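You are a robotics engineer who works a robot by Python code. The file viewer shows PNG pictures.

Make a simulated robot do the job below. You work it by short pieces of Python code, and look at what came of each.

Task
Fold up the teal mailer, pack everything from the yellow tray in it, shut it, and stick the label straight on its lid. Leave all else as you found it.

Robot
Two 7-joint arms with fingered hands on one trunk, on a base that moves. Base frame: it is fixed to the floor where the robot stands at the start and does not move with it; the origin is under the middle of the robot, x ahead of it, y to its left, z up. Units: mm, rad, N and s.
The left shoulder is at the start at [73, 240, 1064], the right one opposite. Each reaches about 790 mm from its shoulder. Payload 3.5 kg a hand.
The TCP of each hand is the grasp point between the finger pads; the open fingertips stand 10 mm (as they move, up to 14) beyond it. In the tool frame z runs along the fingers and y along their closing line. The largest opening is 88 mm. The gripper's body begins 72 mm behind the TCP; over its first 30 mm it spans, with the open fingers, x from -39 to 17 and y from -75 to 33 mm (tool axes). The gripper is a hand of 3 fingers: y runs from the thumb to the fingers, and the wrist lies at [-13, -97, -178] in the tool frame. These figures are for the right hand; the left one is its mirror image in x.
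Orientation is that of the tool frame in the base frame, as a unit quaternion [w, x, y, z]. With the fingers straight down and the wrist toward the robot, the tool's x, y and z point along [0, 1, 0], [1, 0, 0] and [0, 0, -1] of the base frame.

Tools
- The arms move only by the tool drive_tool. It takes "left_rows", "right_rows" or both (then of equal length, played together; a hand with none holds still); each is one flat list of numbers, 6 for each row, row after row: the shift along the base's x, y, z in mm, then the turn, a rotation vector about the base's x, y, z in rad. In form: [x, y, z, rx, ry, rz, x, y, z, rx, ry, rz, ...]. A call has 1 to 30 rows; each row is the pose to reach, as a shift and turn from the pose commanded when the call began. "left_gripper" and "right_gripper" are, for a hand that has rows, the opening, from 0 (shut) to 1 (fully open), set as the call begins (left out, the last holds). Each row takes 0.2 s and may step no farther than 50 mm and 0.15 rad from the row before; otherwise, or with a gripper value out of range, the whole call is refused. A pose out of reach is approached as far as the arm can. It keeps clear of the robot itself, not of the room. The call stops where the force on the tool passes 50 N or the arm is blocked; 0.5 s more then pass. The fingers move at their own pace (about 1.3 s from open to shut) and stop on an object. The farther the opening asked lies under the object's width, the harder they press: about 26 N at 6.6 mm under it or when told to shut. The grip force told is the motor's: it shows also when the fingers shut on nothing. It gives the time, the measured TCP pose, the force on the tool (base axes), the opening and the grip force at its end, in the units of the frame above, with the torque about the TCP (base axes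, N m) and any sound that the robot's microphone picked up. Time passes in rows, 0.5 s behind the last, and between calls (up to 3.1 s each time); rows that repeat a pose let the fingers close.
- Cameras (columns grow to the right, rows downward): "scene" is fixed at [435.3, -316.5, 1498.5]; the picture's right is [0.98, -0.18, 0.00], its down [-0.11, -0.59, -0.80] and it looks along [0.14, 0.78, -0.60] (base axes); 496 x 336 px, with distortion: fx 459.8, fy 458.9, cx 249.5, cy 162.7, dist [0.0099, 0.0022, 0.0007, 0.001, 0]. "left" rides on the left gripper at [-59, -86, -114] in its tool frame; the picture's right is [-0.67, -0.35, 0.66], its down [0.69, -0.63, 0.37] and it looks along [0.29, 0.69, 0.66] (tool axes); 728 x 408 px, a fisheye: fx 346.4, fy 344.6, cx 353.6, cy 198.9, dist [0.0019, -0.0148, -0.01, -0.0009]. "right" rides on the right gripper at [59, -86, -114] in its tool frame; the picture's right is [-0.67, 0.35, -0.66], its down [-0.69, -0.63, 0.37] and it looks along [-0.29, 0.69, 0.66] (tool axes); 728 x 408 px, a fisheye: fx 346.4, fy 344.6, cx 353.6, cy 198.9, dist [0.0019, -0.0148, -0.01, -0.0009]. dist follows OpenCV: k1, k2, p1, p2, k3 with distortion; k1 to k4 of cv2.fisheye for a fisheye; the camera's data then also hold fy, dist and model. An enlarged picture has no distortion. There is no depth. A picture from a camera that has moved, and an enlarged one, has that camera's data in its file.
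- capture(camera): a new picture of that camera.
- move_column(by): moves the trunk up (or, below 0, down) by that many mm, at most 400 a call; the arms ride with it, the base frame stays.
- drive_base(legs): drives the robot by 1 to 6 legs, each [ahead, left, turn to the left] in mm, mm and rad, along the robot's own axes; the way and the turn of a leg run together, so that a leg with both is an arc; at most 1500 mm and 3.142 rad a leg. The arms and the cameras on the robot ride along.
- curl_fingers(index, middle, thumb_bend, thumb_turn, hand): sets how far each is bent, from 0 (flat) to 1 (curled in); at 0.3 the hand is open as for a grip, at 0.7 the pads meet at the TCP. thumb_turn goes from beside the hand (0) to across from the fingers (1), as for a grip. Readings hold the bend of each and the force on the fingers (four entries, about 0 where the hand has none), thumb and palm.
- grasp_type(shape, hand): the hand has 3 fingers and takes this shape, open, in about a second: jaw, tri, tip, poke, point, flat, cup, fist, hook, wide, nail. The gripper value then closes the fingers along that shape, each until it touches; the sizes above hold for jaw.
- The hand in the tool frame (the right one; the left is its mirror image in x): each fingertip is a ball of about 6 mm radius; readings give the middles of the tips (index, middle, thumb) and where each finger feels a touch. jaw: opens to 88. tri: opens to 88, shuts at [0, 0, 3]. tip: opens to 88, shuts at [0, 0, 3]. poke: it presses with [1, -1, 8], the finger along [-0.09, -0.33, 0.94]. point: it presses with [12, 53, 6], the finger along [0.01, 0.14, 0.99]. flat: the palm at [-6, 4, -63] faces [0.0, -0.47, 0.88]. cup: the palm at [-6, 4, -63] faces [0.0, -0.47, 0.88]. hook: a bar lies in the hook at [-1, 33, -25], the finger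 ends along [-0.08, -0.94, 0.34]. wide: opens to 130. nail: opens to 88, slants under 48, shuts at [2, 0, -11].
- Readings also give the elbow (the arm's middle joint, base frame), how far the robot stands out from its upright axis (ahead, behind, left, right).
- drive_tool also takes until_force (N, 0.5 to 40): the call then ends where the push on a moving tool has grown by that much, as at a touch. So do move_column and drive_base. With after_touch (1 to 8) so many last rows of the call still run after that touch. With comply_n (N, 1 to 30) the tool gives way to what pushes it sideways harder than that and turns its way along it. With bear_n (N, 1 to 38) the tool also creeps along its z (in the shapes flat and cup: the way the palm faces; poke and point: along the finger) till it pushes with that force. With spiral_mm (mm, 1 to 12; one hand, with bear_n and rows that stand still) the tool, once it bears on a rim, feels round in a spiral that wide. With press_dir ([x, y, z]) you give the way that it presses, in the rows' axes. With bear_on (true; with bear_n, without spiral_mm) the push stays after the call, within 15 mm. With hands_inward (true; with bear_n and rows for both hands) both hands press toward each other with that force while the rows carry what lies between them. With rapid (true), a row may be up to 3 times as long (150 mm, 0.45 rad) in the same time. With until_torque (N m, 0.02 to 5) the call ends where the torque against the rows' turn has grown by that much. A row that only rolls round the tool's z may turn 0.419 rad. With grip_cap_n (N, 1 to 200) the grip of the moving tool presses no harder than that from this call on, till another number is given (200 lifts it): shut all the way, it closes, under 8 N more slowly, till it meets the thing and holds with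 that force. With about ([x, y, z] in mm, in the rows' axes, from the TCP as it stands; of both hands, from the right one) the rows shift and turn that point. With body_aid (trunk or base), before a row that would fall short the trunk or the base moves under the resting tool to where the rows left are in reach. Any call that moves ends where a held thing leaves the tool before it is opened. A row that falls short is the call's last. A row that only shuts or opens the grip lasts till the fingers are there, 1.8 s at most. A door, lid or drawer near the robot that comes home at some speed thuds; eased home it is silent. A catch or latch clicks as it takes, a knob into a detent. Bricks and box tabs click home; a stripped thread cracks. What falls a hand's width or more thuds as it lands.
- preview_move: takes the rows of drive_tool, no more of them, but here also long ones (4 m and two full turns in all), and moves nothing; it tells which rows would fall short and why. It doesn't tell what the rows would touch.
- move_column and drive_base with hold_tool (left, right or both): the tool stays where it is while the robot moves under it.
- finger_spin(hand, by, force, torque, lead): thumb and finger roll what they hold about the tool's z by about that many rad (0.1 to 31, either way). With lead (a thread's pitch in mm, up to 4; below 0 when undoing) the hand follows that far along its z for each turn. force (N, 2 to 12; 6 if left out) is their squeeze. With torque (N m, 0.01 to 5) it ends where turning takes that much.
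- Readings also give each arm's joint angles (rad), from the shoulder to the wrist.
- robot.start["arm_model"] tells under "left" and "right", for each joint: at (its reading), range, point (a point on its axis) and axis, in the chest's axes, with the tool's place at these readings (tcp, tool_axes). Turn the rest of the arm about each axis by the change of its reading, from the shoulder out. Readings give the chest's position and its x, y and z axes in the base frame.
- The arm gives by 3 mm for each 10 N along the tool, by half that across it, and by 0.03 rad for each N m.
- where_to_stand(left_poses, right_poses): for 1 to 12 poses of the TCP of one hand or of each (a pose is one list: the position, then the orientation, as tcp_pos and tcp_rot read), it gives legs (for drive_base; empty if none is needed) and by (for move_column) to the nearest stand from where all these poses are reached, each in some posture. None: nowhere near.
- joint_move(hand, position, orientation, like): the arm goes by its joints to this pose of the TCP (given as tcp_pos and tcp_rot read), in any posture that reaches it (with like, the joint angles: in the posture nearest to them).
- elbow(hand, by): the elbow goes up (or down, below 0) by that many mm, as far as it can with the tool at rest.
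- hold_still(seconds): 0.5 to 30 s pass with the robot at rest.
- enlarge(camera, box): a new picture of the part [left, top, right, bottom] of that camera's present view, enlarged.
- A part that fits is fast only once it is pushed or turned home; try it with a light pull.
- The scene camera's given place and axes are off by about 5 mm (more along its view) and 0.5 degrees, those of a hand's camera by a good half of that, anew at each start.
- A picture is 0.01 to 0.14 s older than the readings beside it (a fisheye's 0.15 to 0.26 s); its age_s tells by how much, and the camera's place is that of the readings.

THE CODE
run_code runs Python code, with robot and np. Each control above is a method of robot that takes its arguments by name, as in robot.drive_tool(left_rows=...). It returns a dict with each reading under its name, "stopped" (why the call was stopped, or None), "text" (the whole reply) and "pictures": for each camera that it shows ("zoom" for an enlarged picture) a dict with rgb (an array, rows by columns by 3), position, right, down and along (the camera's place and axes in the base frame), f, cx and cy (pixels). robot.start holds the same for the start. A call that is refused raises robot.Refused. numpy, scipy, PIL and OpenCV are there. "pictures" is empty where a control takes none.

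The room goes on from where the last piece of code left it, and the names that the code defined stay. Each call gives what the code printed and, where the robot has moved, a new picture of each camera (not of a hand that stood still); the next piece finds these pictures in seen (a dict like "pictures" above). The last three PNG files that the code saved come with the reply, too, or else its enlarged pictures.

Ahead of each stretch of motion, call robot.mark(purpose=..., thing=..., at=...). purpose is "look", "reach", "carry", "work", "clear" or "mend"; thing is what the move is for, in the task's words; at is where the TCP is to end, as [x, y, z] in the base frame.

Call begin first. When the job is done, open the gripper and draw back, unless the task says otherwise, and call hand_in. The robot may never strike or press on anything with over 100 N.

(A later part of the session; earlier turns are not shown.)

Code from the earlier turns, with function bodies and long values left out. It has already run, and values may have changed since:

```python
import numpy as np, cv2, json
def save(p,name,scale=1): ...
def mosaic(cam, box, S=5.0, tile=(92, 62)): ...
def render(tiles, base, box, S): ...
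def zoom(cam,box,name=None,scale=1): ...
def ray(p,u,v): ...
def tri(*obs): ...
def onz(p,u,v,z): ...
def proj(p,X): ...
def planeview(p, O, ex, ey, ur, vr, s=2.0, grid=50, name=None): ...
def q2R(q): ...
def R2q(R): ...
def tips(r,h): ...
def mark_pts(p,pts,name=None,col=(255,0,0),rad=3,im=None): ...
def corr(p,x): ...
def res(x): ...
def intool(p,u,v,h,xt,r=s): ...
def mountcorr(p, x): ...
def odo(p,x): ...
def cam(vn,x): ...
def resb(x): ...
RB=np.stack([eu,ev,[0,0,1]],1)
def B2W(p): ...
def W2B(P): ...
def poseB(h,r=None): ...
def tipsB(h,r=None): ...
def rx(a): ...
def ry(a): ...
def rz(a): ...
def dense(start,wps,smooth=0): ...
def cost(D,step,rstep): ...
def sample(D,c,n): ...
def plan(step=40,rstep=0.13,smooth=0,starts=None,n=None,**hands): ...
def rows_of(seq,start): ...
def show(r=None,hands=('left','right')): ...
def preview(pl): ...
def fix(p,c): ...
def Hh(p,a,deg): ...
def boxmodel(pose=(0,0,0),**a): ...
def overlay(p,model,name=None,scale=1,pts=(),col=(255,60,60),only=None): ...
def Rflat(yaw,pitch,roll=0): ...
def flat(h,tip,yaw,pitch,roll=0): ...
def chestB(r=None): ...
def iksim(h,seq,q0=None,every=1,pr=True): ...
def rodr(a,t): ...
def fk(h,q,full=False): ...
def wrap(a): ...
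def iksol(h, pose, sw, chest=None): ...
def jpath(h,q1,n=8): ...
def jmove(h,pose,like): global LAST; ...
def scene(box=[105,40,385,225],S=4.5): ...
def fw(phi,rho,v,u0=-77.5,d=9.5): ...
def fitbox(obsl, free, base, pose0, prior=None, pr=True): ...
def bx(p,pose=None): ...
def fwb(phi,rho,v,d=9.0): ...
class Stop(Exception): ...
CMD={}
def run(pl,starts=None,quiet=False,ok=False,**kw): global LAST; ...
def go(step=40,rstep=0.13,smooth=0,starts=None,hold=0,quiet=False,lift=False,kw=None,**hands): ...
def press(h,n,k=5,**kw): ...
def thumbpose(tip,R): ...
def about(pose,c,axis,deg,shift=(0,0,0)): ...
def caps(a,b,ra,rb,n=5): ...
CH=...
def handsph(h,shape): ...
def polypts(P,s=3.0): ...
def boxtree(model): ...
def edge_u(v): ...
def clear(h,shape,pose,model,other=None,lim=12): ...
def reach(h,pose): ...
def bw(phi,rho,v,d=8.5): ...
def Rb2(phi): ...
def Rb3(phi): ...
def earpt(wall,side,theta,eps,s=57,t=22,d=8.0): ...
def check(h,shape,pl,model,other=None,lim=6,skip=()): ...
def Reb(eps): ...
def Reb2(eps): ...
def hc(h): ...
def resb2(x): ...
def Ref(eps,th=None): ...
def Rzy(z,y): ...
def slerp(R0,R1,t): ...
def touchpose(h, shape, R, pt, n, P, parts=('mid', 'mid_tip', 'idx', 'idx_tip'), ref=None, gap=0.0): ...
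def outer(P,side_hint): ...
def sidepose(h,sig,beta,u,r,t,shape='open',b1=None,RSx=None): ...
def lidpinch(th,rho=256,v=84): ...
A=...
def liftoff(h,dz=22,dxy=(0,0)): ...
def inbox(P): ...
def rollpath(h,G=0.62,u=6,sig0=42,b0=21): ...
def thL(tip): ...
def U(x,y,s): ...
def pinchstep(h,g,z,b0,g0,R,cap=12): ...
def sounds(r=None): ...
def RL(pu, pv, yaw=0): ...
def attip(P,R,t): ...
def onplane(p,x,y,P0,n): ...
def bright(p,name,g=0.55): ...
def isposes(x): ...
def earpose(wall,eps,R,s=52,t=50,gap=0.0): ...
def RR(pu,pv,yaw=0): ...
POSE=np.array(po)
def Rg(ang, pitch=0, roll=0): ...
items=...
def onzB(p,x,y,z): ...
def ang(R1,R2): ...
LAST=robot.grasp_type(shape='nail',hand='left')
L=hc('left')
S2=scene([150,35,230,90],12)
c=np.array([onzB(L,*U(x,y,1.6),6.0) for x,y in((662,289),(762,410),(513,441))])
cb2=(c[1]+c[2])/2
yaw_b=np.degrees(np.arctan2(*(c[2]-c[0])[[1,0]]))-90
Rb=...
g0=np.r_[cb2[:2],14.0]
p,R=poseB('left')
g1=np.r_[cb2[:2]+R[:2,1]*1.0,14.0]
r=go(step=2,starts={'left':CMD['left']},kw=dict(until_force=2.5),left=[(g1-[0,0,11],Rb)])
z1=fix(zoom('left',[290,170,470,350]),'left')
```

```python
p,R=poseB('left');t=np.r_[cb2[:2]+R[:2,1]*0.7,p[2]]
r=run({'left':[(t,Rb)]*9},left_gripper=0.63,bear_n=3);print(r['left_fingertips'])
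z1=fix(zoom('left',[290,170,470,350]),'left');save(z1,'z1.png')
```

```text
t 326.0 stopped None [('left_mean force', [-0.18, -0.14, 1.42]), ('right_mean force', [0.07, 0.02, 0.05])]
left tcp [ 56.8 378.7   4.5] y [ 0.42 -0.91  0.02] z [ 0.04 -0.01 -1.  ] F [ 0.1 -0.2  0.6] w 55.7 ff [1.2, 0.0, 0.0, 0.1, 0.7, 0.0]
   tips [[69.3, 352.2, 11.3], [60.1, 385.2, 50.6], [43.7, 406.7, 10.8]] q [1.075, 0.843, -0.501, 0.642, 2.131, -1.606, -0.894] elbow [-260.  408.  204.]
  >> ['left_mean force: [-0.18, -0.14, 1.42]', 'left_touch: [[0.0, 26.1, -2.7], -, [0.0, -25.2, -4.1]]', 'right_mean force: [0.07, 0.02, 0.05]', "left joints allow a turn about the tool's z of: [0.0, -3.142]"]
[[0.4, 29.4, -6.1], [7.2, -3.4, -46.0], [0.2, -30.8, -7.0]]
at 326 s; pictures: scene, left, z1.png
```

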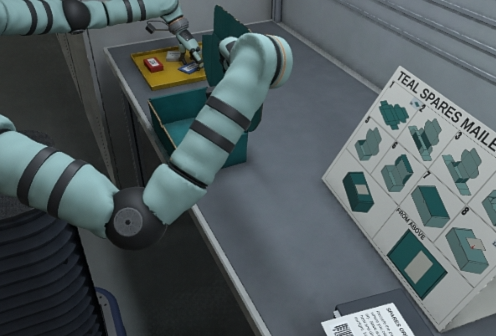

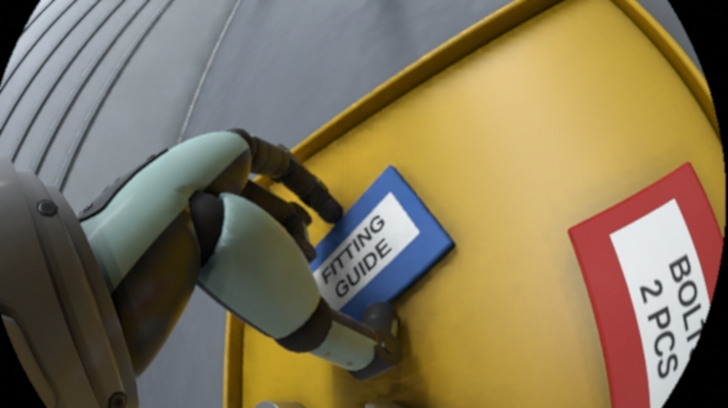

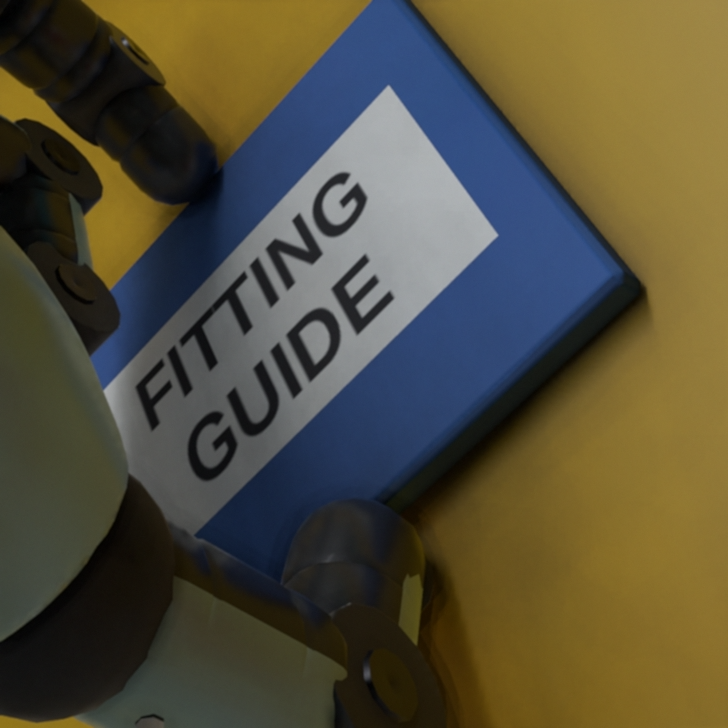

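```python
p,R=poseB('left')
r=run({'left':[(p,R)]*7},left_gripper=0.0,grip_cap_n=5,bear_n=3);print(r['left_fingertips'],r['left_gripper_force'])
z1=fix(zoom('left',[290,170,470,350]),'left');save(z1,'z1.png');S3=scene([172,50,212,78],24);save(S3,'s.png')
```

```text
t 331.9 stopped None [('left_mean force', [0.28, -0.03, 1.89]), ('right_mean force', [-0.03, -0.17, -0.07])]
left tcp [ 57.5 378.2   2.3] y [ 0.42 -0.91  0.02] z [ 0.04 -0.01 -1.  ] F [ 0.6 -0.4  3.2] w 0.1 ff [0.0, 0.0, 0.1, 0.0, 0.0, 0.0]
   tips [[54.4, 375.2, 13.2], [60.7, 383.9, 49.4], [53.5, 383.4, 14.1]] q [1.079, 0.836, -0.499, 0.627, 2.129, -1.604, -0.904] elbow [-263.  406.  204.]
  >> ['left_mean force: [0.28, -0.03, 1.89]', 'right_mean force: [-0.03, -0.17, -0.07]', "left joints allow a turn about the tool's z of: [0.0, -3.142]"]
[[-3.7, 1.7, -11.0], [6.8, -2.7, -47.0], [-1.1, -6.1, -12.0]] 5.1
at 333 s; pictures: scene, left, z1.png, s.png
```

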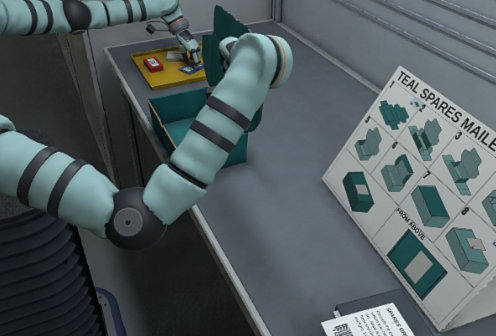

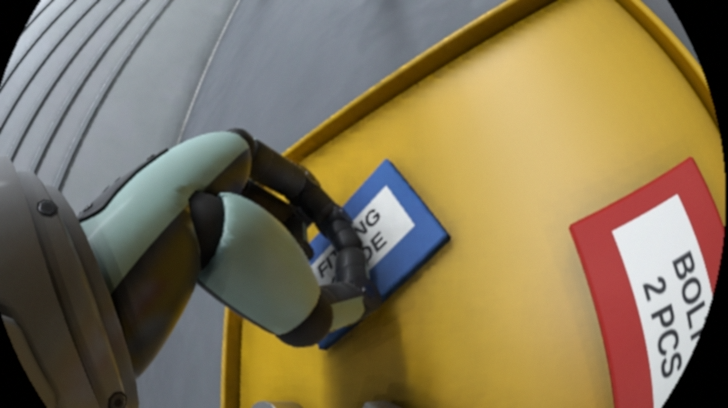

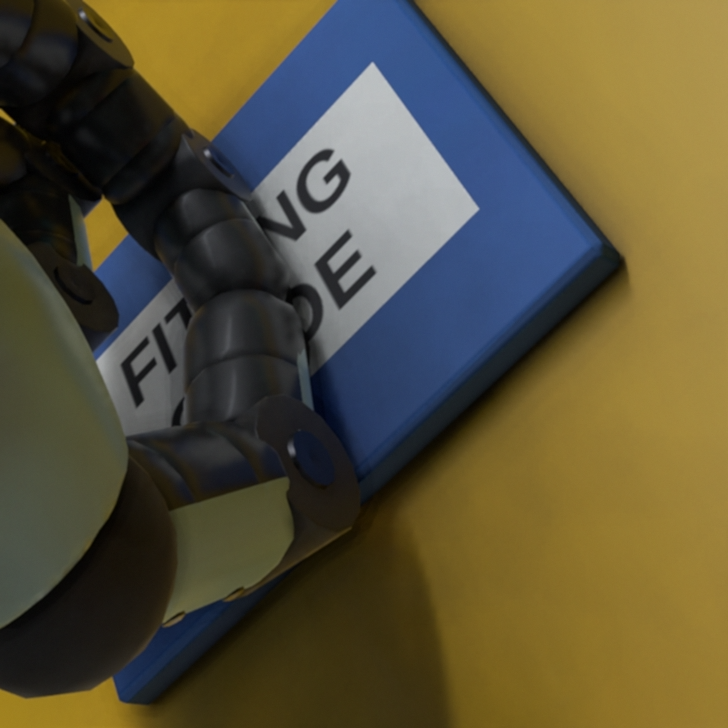

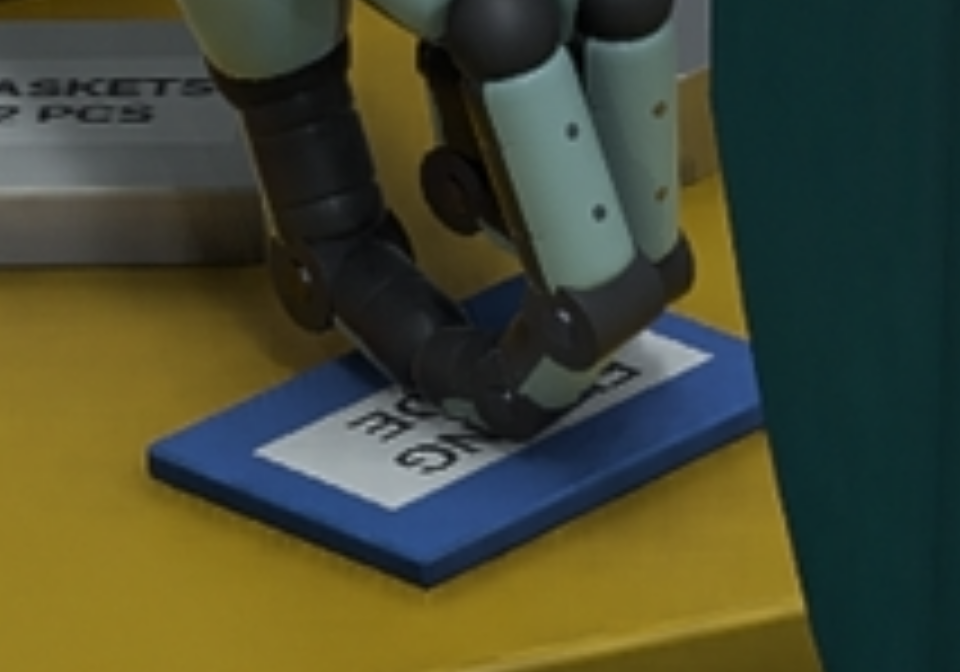

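```python
import inspect
print(items)
print(POSE,A)
print(poseB('left'),tipsB('left'))
```

```text
{'red': array([[-77.5, 465.3,  20. ],
       [-36.5, 469.1,  20. ],
       [-31.5, 400.6,  20. ],
       [-71.2, 397.3,  20. ]]), 'white': array([[ 14.7, 510.6,  14.3],
       [ 66.3, 489.9,  14.3],
       [ 45.5, 439.1,  14.3],
       [ -5.7, 459.3,  14.3]]), 'blue': array([[ 12.6, 382.3,   6.6],
       [ 78.5, 415. ,   6.6],
       [100.8, 369.7,   6.6],
       [ 36.2, 337.2,   6.6]])}
[-62.8308 -12.8712   1.1205] {'F': np.float64(86.40503932577606), 'B': np.float64(84.21103037378776), 'L': np.float64(-0.10523826462043155), 'EFr': 90, 'Dr': np.float64(2.318298179940588), 'Dl': 0, 'EBr': 90, 'EBl': 90, 'Sr': 90, 'Ir': 180, 'I1r': 90, 'Sl': 90, 'EFl': 90, 'Il': 180, 'I1l': 90}
(array([ 57.5161, 378.1951,   2.3   ]), array([[ 0.9062,  0.421 ,  0.039 ],
       [ 0.4216, -0.9068, -0.008 ],
       [ 0.032 ,  0.0237, -0.9992]])) [[ 54.4494 375.1822  13.2132]
 [ 60.7074 383.8877  49.4162]
 [ 53.4829 383.359   14.1105]]
at 333 s; pictures: none, as the robot has not moved
```

```python
p=robot.capture(camera='scene')['pictures']['scene']
from PIL import Image
Image.fromarray(p['rgb']).resize((992,672),Image.LANCZOS).save('s0.png')
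pl_=robot.capture(camera='left')['pictures']['left']
Image.fromarray(pl_['rgb']).resize((1456,816),Image.LANCZOS).save('l0.png')
```

```text
at 335 s; pictures: s0.png, l0.png
```

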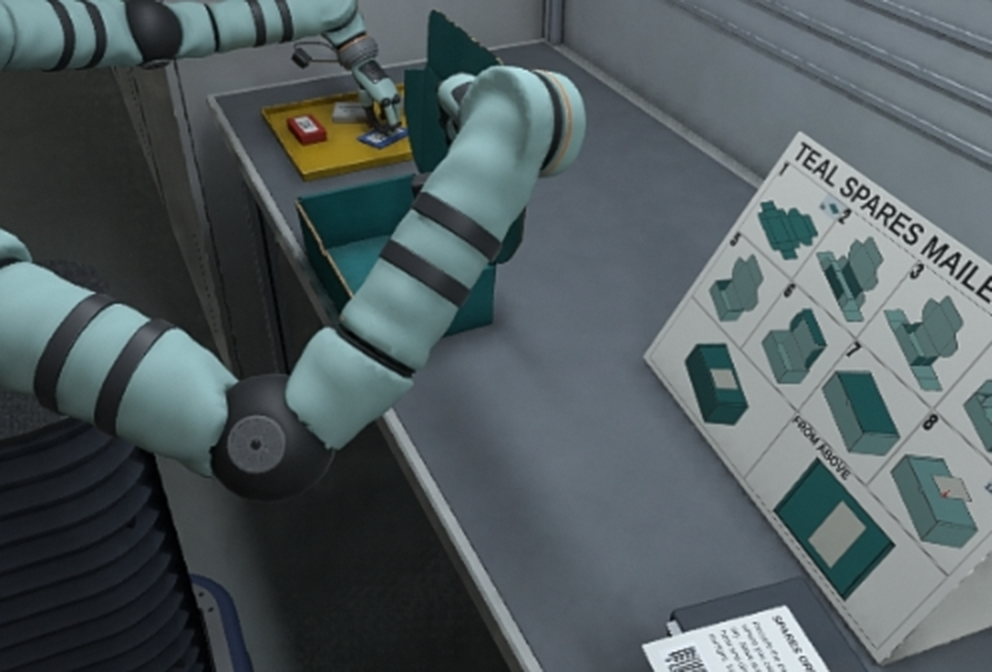

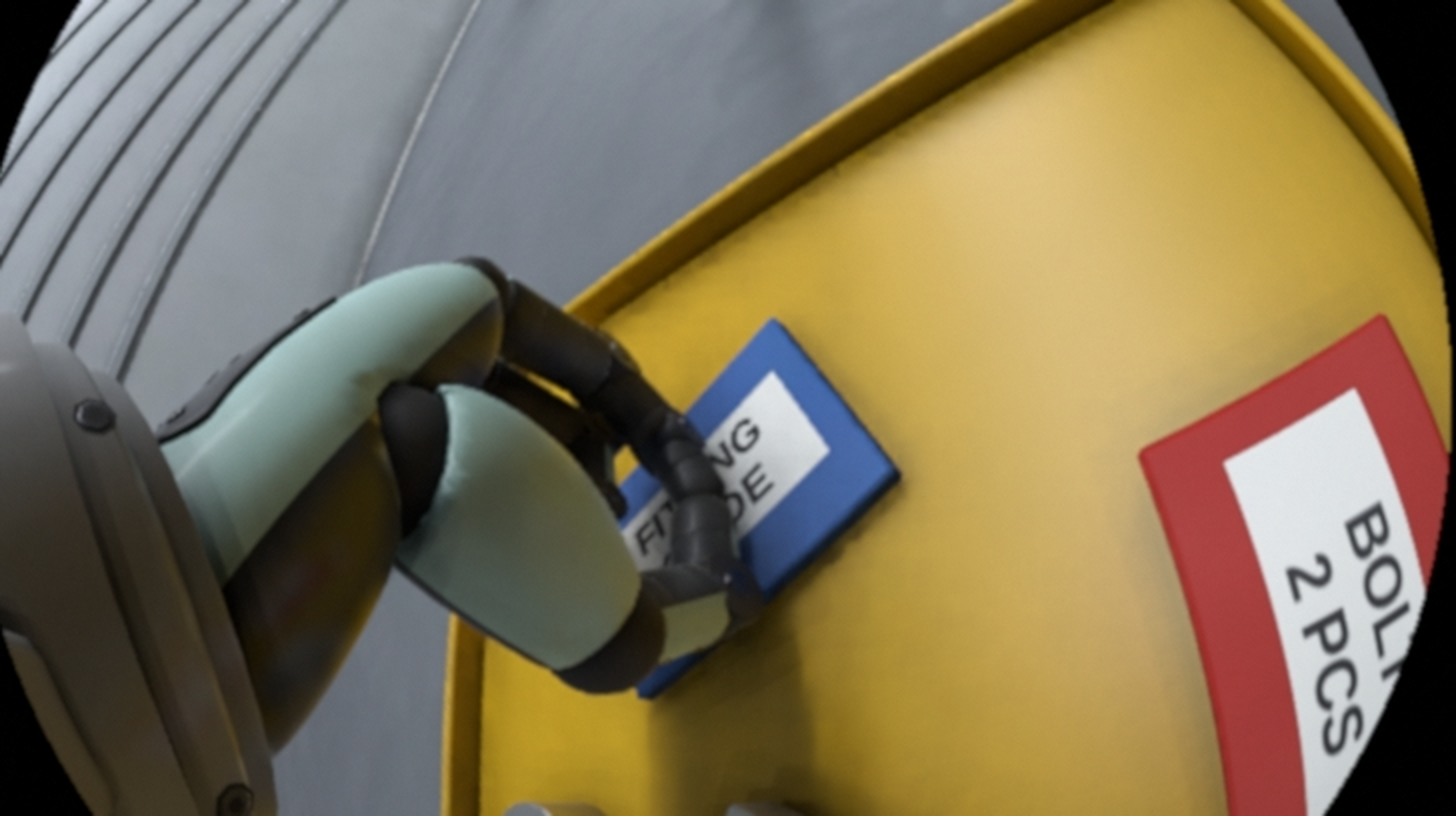

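```python
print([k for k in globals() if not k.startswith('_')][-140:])
for k in CH: print(k,{f:np.round(CH[k][f],1).tolist() for f in CH[k]})
print(LAST['text'])
z1=zoom('left',[290,190,410,330],'z1.png',1)
z2=zoom('left',[340,150,470,320],'z2.png',1)
print(z1['rgb'].shape)
```

```text
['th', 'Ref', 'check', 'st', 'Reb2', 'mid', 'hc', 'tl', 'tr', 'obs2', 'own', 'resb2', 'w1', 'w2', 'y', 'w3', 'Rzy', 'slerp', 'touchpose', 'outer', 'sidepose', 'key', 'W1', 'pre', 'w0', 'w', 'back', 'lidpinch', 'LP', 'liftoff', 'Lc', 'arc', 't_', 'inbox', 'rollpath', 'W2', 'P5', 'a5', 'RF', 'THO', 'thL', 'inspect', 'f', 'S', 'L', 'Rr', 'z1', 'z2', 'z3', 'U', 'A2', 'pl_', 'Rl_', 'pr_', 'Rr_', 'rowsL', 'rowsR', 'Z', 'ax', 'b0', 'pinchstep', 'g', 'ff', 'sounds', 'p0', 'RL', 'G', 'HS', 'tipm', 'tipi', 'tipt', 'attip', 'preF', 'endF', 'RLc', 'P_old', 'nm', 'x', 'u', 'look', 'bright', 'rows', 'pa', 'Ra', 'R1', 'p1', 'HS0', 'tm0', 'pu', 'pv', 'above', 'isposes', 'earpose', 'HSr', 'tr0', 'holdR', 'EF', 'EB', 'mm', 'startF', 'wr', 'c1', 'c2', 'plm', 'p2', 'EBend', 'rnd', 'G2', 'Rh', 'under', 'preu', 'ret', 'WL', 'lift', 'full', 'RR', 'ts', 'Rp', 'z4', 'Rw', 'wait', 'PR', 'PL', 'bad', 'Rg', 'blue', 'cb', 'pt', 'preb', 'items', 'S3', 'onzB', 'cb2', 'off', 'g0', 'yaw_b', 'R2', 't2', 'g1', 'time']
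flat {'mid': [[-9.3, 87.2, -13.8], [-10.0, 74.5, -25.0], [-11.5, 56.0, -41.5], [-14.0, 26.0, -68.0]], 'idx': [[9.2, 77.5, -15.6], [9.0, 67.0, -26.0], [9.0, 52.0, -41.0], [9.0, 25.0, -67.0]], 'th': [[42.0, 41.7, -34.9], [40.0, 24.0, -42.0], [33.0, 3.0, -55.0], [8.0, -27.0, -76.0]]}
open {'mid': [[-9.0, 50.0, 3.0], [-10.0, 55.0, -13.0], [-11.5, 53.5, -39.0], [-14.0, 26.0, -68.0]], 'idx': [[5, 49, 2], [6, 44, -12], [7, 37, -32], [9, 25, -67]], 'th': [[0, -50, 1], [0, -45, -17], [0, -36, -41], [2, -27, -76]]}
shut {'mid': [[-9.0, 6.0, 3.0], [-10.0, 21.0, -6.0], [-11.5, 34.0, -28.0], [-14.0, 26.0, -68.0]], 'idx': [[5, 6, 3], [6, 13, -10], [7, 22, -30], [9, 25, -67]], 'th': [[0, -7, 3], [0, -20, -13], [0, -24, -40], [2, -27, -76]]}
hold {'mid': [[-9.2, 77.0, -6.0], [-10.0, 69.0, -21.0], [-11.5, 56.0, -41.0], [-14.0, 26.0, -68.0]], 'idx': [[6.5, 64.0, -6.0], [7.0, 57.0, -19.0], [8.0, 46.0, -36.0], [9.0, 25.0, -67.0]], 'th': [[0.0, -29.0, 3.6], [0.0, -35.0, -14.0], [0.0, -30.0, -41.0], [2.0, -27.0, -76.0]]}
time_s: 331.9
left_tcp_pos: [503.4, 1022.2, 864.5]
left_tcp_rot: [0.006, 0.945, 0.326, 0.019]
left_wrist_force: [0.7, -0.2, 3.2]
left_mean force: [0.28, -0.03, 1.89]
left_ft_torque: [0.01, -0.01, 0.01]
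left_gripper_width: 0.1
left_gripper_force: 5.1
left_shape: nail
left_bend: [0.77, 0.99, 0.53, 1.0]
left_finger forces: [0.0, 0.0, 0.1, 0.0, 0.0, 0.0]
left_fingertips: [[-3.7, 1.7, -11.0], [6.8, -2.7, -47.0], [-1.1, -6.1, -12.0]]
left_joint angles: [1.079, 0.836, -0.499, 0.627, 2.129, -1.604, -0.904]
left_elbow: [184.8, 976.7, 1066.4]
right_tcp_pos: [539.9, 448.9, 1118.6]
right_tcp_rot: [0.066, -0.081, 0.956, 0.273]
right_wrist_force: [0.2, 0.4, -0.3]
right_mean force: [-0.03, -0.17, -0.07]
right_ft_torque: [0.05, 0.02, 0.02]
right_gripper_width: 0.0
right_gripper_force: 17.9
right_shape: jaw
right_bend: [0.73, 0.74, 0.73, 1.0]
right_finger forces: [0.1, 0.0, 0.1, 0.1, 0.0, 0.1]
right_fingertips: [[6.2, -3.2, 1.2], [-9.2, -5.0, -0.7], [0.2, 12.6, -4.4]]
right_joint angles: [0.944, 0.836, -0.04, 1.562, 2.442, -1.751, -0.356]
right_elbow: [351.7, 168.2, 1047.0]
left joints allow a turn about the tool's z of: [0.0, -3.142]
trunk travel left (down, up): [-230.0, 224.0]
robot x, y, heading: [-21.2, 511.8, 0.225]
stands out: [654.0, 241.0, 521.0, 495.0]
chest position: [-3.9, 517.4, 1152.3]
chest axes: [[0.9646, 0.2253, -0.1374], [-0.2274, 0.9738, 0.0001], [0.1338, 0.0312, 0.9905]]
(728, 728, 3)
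at 338 s; pictures: z1.png, z2.png
```

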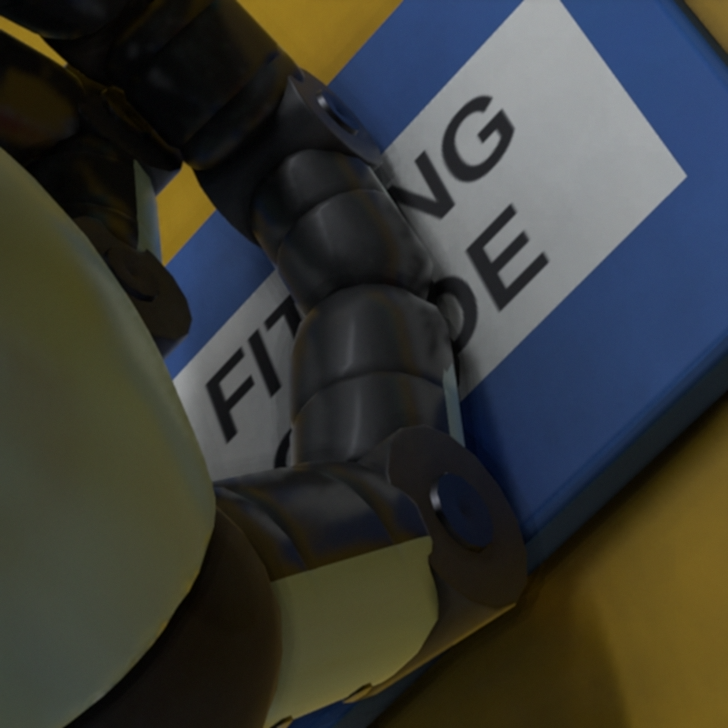

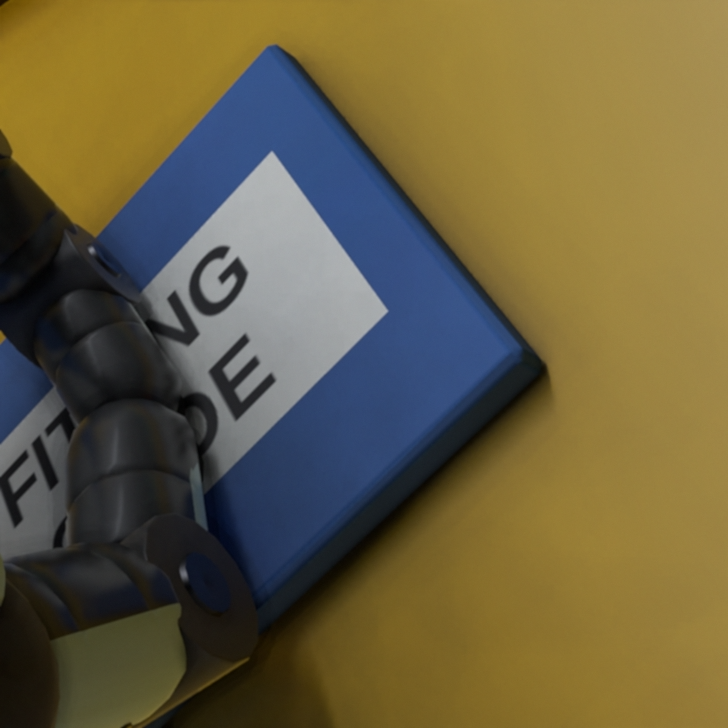

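```python
z3=fix(zoom('left',[405,215,465,275]),'left'); bright(z3,'z3.png',0.5)
z4=fix(zoom('left',[305,315,365,375]),'left'); bright(z4,'z4.png',0.5)
print(W2B(z3['position']),z3['f'],z3['along']@RB)
z5=fix(zoom('left',[320,225,390,295]),'left'); bright(z5,'z5.png',0.45)
```

```text
[-37.4254 433.7073 108.23  ] 2715.7 [ 0.5775 -0.5158 -0.6327]
at 341 s; pictures: z3.png, z4.png, z5.png
```

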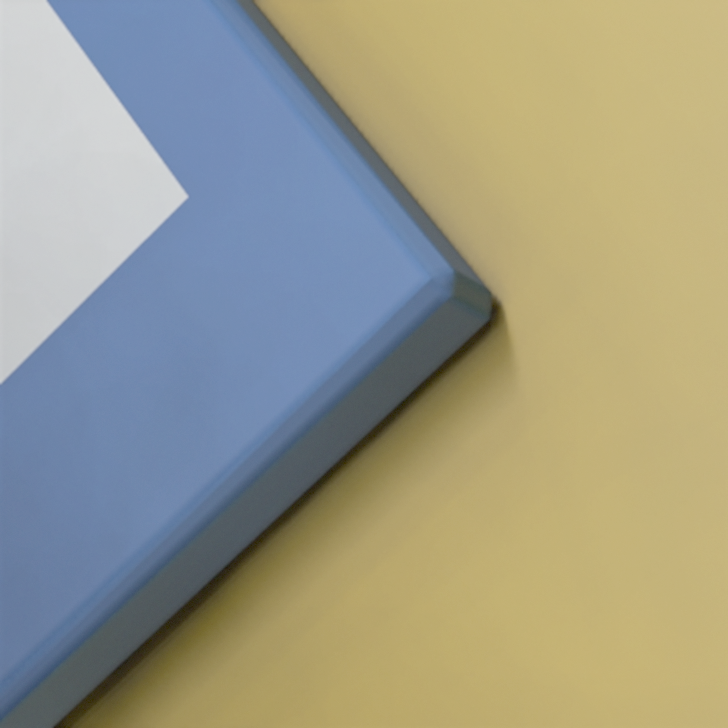

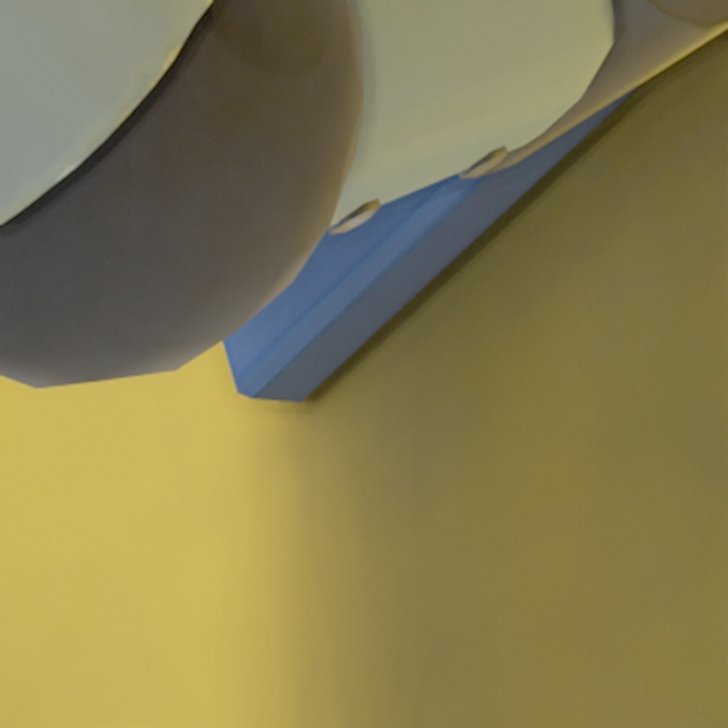

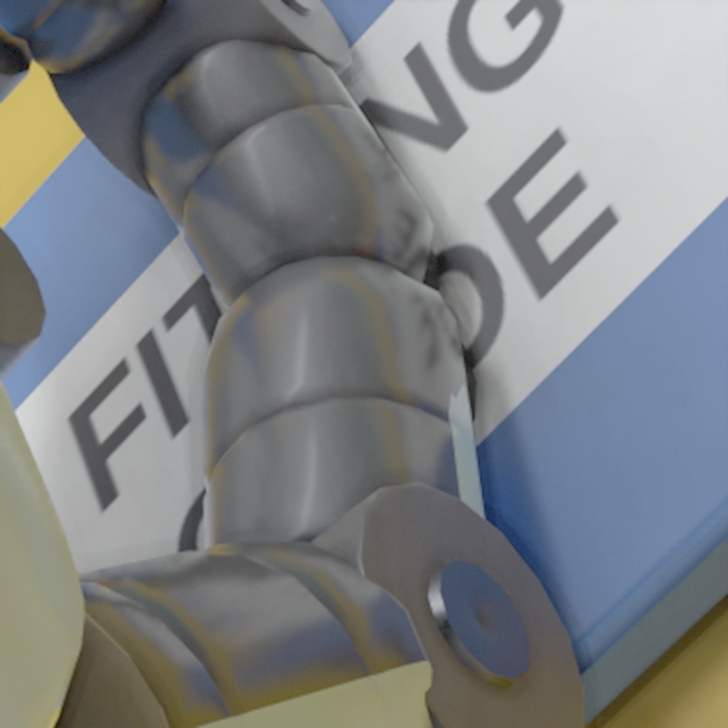

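```python
cs=np.array([onzB(z3,470,290,5.0)]);print(cs)
Rt=Rg(yaw_b)
robot.mark(purpose='mend',thing='fitting guide in the yellow tray',at=B2W(np.r_[cb2[:2],26]).tolist())
r=go(step=12,lift=True,quiet=True,left=[(np.r_[cb2[:2],26.],Rt)])
LAST=robot.grasp_type(shape='tip',hand='left')
show(hands=['left']);print(LAST['left_fingertips'],LAST['left_bend'])
pA=hc('left');save(pA,'l1.png',2)
z5=fix(zoom('left',[260,120,460,380]),'left'); bright(z5,'z5.png',0.55)
```

```text
[[ 11.6683 384.5851   5.    ]]
t 342.4 stopped None []
left tcp [ 56.7 380.1  26.5] y [ 0.43 -0.9  -0.  ] z [ 0.  0. -1.] F [-0.8  0.5  0.3] w 78.7 ff [0.0, 0.0, 0.1, 0.0, 0.0, 0.1]
   tips [[77.3, 337.1, 24.2], [62.2, 385.7, 66.6], [36.2, 423.3, 24.7]] q [1.119, 0.857, -0.513, 0.639, 2.145, -1.677, -0.81] elbow [-257.  408.  218.]
[[0.0, 47.7, 2.2], [7.5, -2.8, -40.1], [0.0, -47.8, 1.9]] [0.32, 0.94, 0.33, 0.99]
at 343 s; pictures: scene, left, l1.png, z5.png
```

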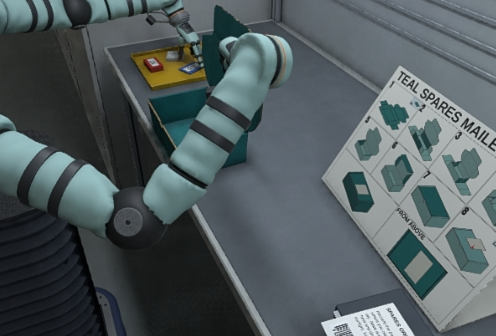

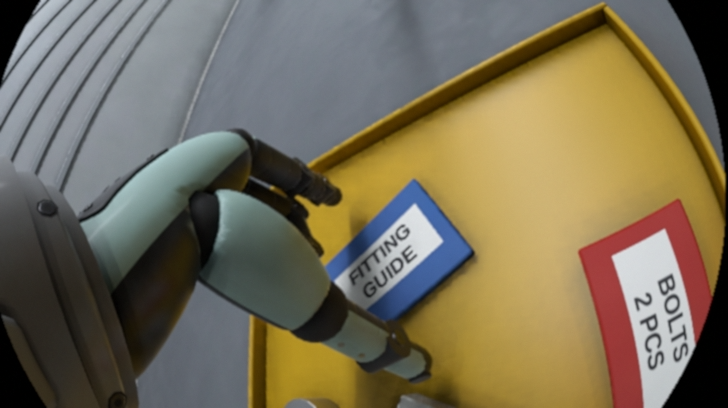

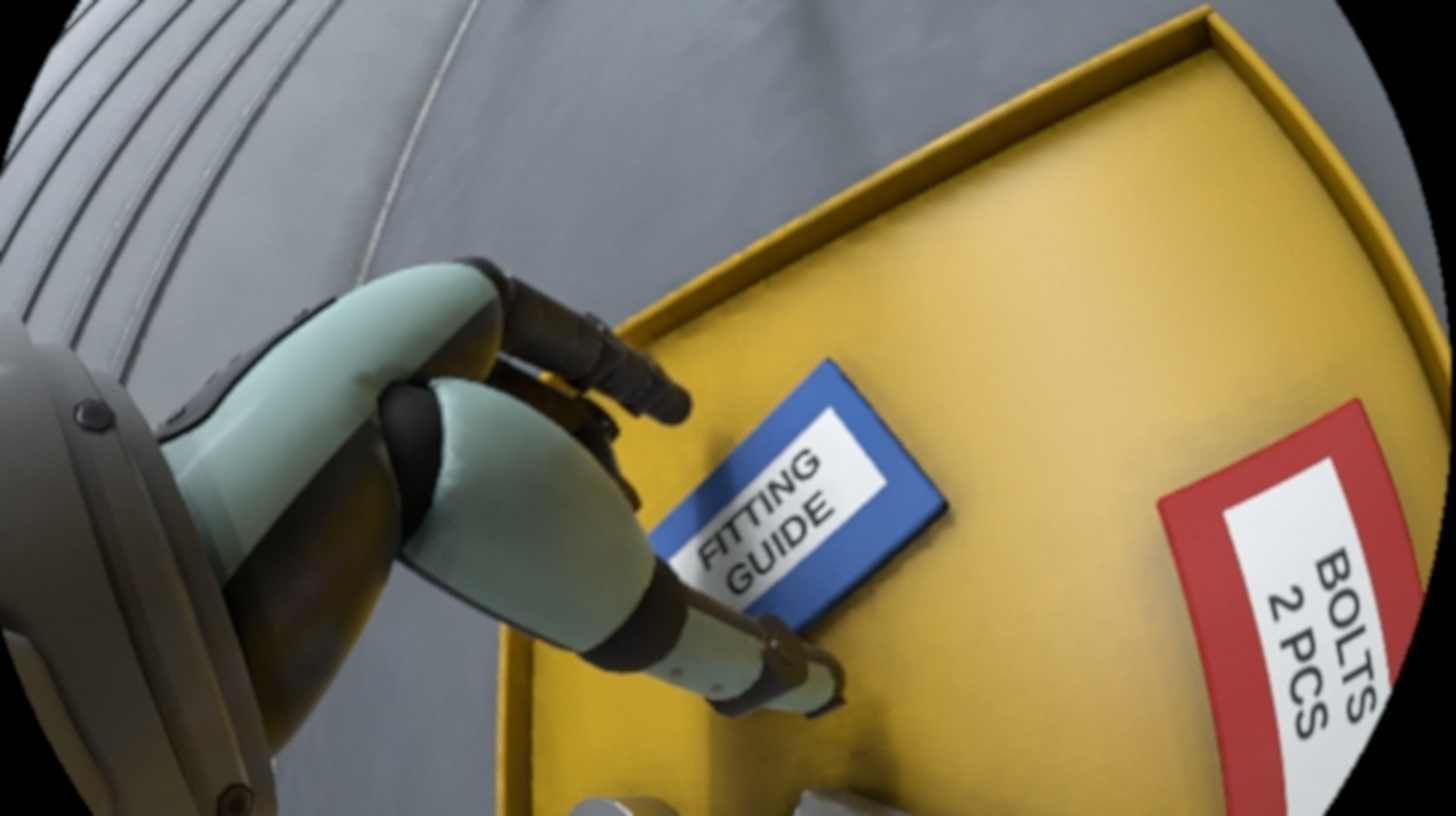

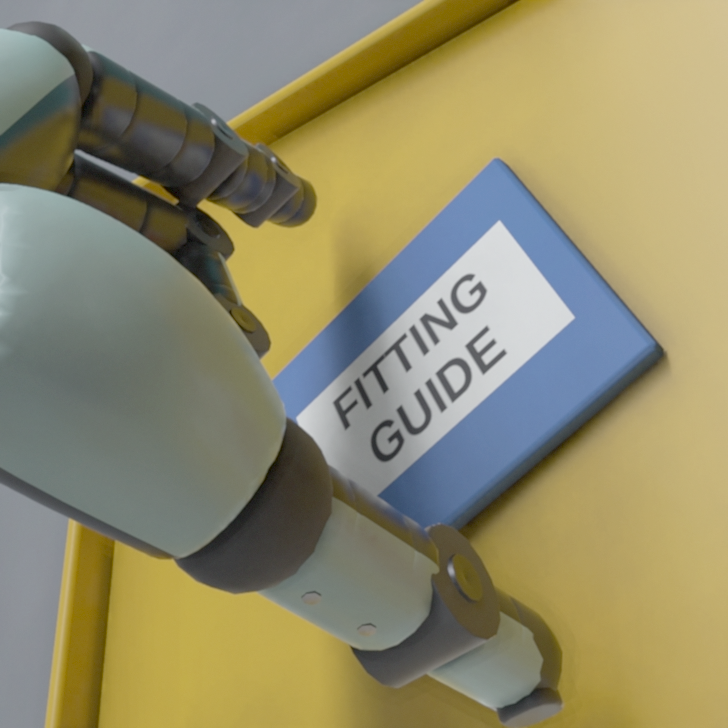

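```python
z6=fix(zoom('left',[365,305,435,375]),'left')
tp=tipsB('left')
im=overlay({**z6,'rgb':(255*(z6['rgb']/255.)**0.5)},None,pts=[tp[2],tp[2]+[0,0,-6],tp[2]+6*Rt[:,1],tp[2]-6*Rt[:,1]]);im.save('z6.png')
z7=fix(zoom('left',[290,160,360,230]),'left')
im=overlay({**z7,'rgb':(255*(z7['rgb']/255.)**0.5)},None,pts=[tp[0],tp[0]+[0,0,-6],tp[0]+6*Rt[:,1],tp[0]-6*Rt[:,1]]);im.save('z7.png')
for q in [(500,157),(658,350),(462,520),(275,378)]: print(onzB(z5,*q,6.5).round(1))
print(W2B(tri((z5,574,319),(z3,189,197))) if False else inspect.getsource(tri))
```

```text
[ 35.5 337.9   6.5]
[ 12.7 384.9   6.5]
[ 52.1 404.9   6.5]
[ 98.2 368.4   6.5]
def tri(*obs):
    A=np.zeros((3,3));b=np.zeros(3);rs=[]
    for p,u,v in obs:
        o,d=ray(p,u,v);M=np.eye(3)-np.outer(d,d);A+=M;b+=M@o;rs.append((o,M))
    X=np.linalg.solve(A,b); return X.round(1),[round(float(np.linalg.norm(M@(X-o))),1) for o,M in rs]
at 346 s; pictures: z6.png, z7.png
```

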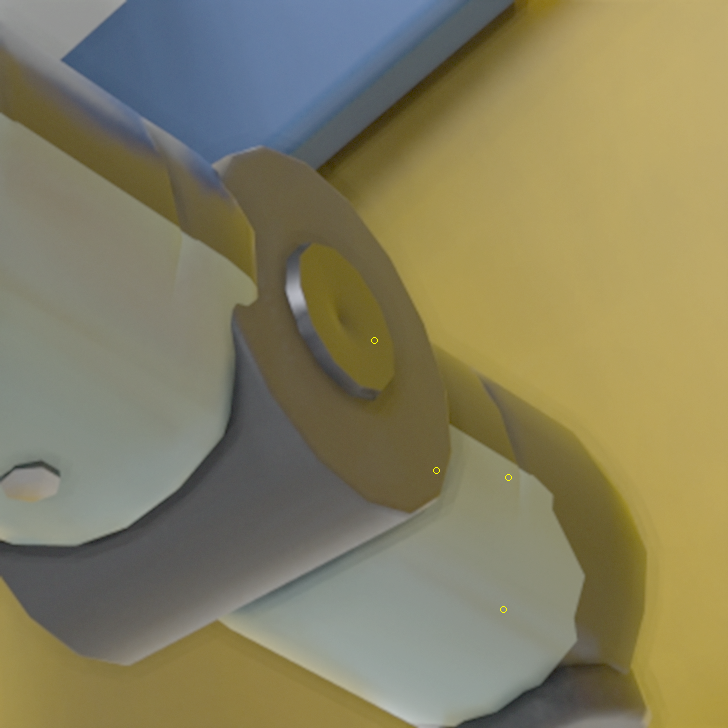

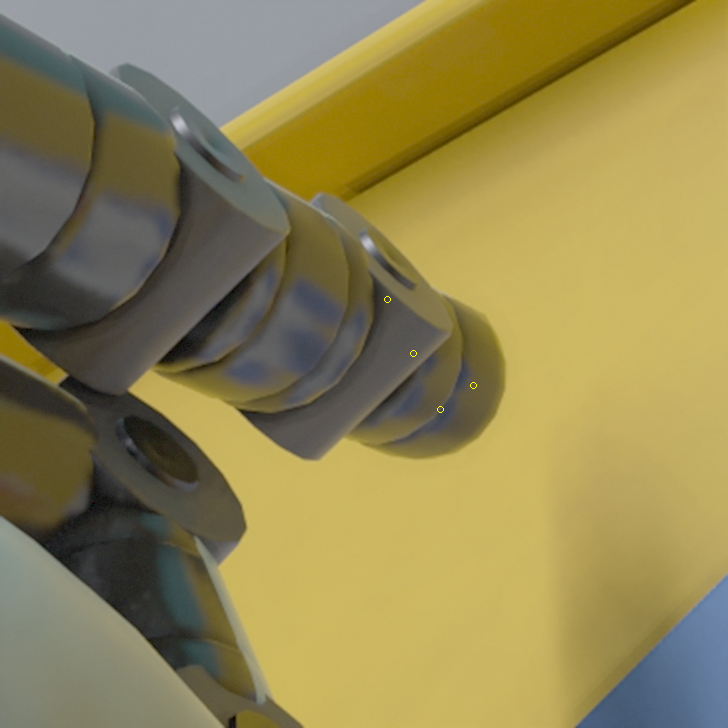

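```python
yaw_b=-64.0;Rt=Rg(yaw_b);cb3=np.array([56.6,377.6])
robot.mark(purpose='reach',thing='fitting guide in the yellow tray',at=B2W(np.r_[cb3,10]).tolist())
p,R=poseB('left')
pl=[(np.r_[cb3,z],Rt) for z in (23,19.5,16.5,14.5,13,11.8,10.8,9.8,8.8,7.8,6.8)]
r=run({'left':pl},until_force=1.5,left_gripper=0.70,grip_cap_n=4)
print(r['left_fingertips'],r['left_bend'],r.get('left_mean force'))
print([l for l in r['text'].split('\n') if 'touch' in l])
```

```text
t 347.7 stopped stopped in row 6 (left hand): the force on the tool changed by as much as was asked; the commanded pose now lies on the row's line, as far along as the tool got []
left tcp [ 55.7 376.9  13.1] y [ 0.44 -0.9   0.  ] z [-0.01 -0.   -1.  ] F [ 0.1 -0.4  0.6] w 57.9 ff [0.7, 0.1, 0.0, 0.1, 0.1, 0.0]
   tips [[69.7, 347.2, 9.4], [61.0, 382.8, 55.4], [41.6, 405.0, 10.4]] q [1.105, 0.84, -0.508, 0.623, 2.133, -1.653, -0.829] elbow [-256.  403.  214.]
  >> ['left_touch: [[-1.9, 35.3, 9.8], -, -]', "left joints allow a turn about the tool's z of: [0.0, -2.967]", "stopped in row 6 (left hand): the force on the tool changed by as much as was asked; the commanded pose now lies on the row's line, as far along as the tool got"]
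[[-0.3, 32.8, 3.8], [7.1, -2.9, -42.4], [-0.4, -31.5, 2.6]] [0.45, 0.95, 0.44, 1.0] None
['left_touch: [[-1.9, 35.3, 9.8], -, -]']
at 348 s; pictures: scene, left
```

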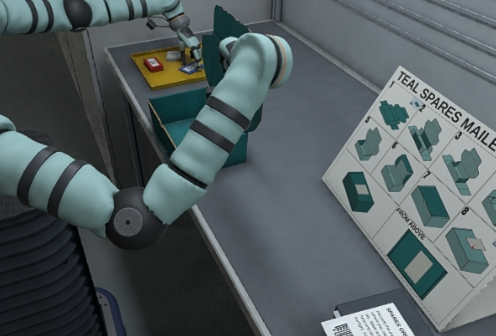

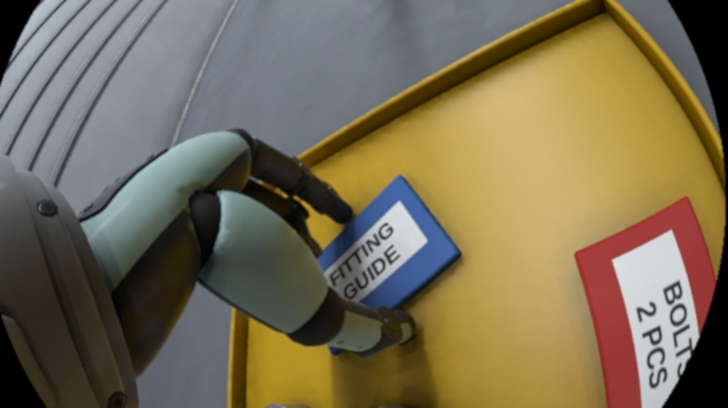

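```python
z6=fix(zoom('left',[360,290,430,360]),'left');bright(z6,'z6.png',0.5)
z7=fix(zoom('left',[305,175,375,245]),'left');bright(z7,'z7.png',0.5)
r=robot.capture(camera='left');print(r['text'][:900])
```

```text
taken
at 351 s; pictures: z6.png, z7.png
```

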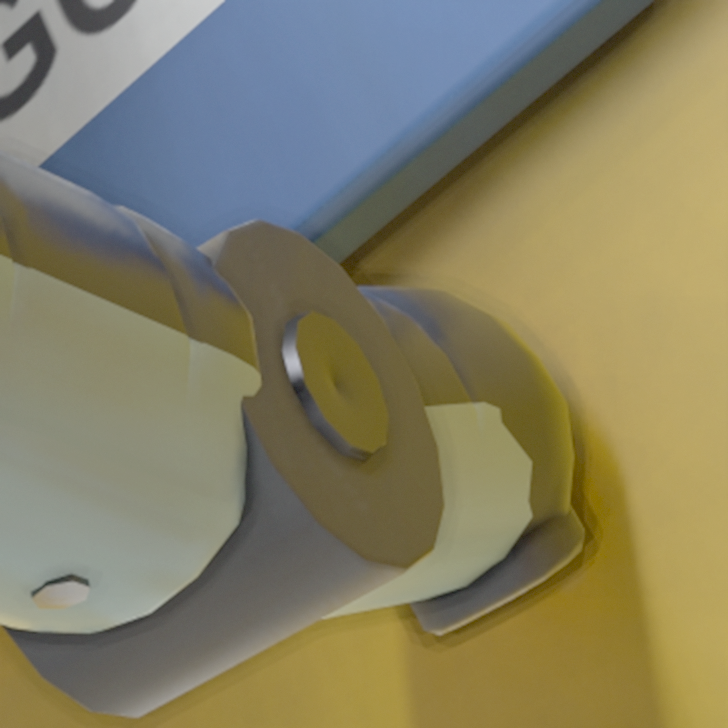

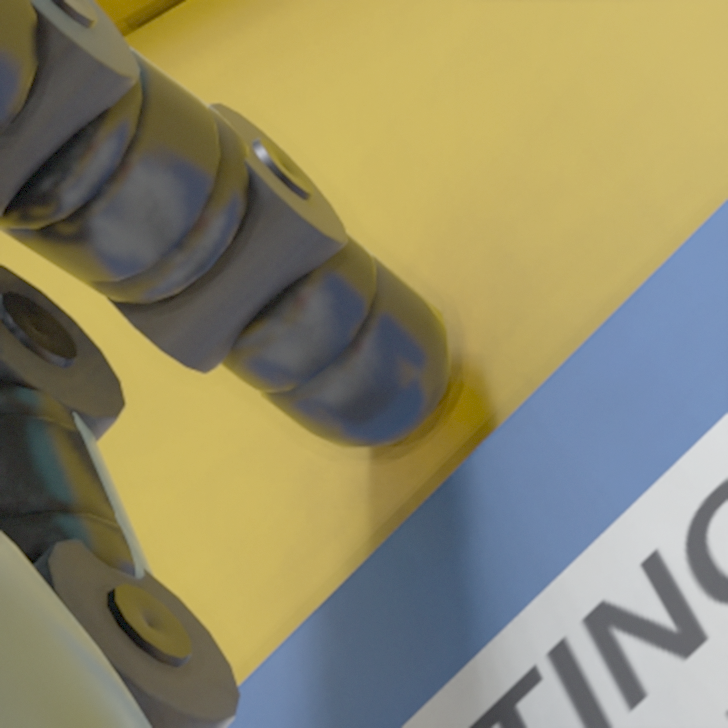

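```python
def rep(r,h='left'):
    print('t',r['time_s'],'stop',r['stopped'],'tcp',poseB(h,r)[0].round(1),'w',r[h+'_gripper_width'],'gf',r[h+'_gripper_force'],'ff',r[h+'_finger forces'],'F',(np.array(r.get(h+'_mean force') or r[h+'_wrist_force'])@RB).round(1))
    print('    tips',r[h+'_fingertips'],'B z',tipsB(h,r)[:,2].round(1),[l for l in r['text'].split('\n') if l.startswith(h+'_touch') or 'sound' in l or 'heard' in l])
robot.mark(purpose='work',thing='fitting guide in the yellow tray',at=B2W(np.r_[cb3,12]).tolist())
p,R=poseB('left')
tg=(np.r_[p[:2]+[0.5,0.4],p[2]-1.4],Rt)
r=run({'left':[tg]*3},quiet=True);rep(r)
```

```text
t 352.0 stop None tcp [ 58.5 377.3  12.6] w 65.5 gf 0.1 ff [3.0, 0.1, 0.0, 0.1, 0.1, 0.0] F [0.4 0.1 2.6]
    tips [[0.0, 37.2, 3.8], [6.8, -2.6, -40.3], [0.5, -37.4, 2.9]] B z [ 8.8 52.9  9.7] ['left_touch: [[-2.5, 40.8, 10.7], -, -]']
at 352 s; pictures: scene, left
```

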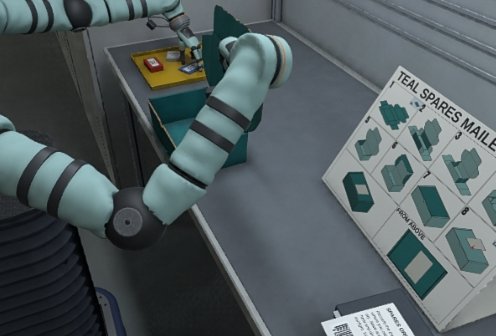

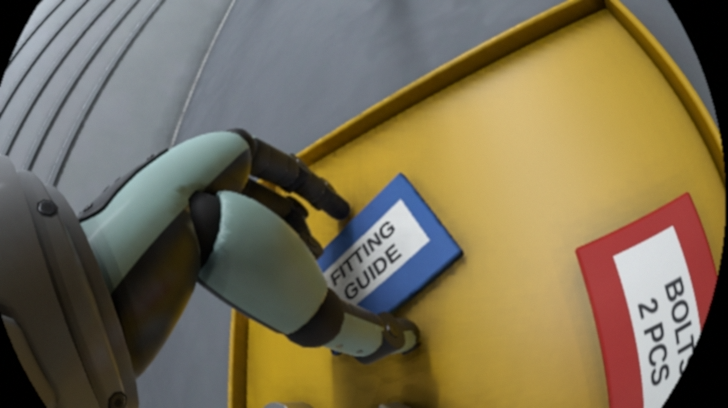

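```python
Rt2=Rt@rx(-0.8)
print((Rt2@np.array([0,-37,3.]))[2],(Rt2@np.array([0,37,3.]))[2])
tg2=(tg[0]+[-0.6,0,-0.1],Rt2)
r=run({'left':[tg2]*6},starts={'left':CMD['left']},quiet=True,left_gripper=0.555,grip_cap_n=5);rep(r)
z6=fix(zoom('left',[300,170,440,370]),'left');bright(z6,'z6.png',0.5)
```

```text
-3.5163082445762877 -2.4831068994795373
t 355.7 stop None tcp [ 56.1 377.2  11.9] w 62.4 gf 0.1 ff [0.6, 0.0, 0.1, 0.0, 3.8, 0.0] F [ 0.6 -0.2  4. ]
    tips [[0.0, 37.2, 3.8], [6.8, -2.6, -40.3], [-0.6, -37.2, 2.0]] B z [ 8.4 52.2  9.6] ['left_touch: [[-1.7, 40.6, 8.7], -, [-3.0, -41.5, 8.7]]']
at 356 s; pictures: scene, z6.png
```

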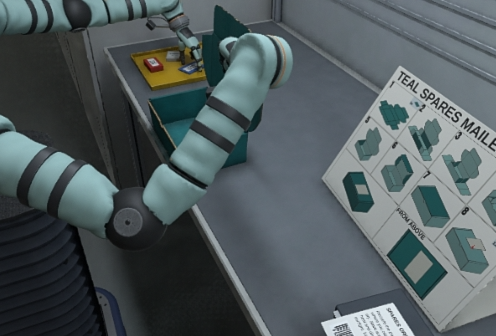

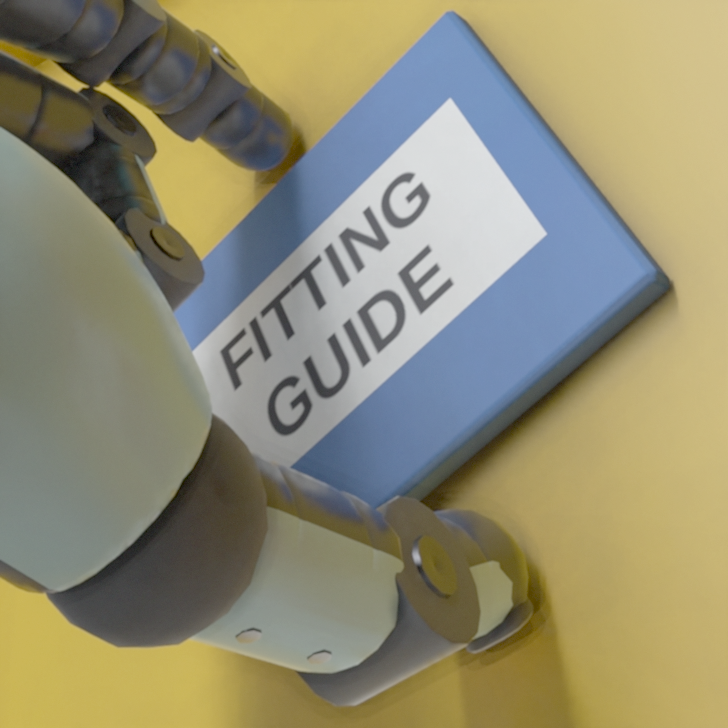

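```python
tg3=(tg2[0]+[0,0,1.7],Rt@rx(-0.4))
r=run({'left':[tg3]*6},starts={'left':CMD['left']},quiet=True,left_gripper=0.555,grip_cap_n=5);rep(r)
z6=fix(zoom('left',[300,170,440,370]),'left');bright(z6,'z6.png',0.5)
```

```text
t 359.1 stop None tcp [ 55.3 376.1  12.2] w 59.6 gf 0.1 ff [0.0, 0.0, 0.0, 0.1, 1.3, 0.1] F [0.3 0.3 1.6]
    tips [[-0.1, 36.4, 3.2], [6.8, -2.6, -40.3], [-2.0, -35.6, 3.4]] B z [ 9.1 52.5  8.7] ['left_touch: [-, -, [-4.0, -39.3, 8.7]]']
at 359 s; pictures: scene, left, z6.png
```

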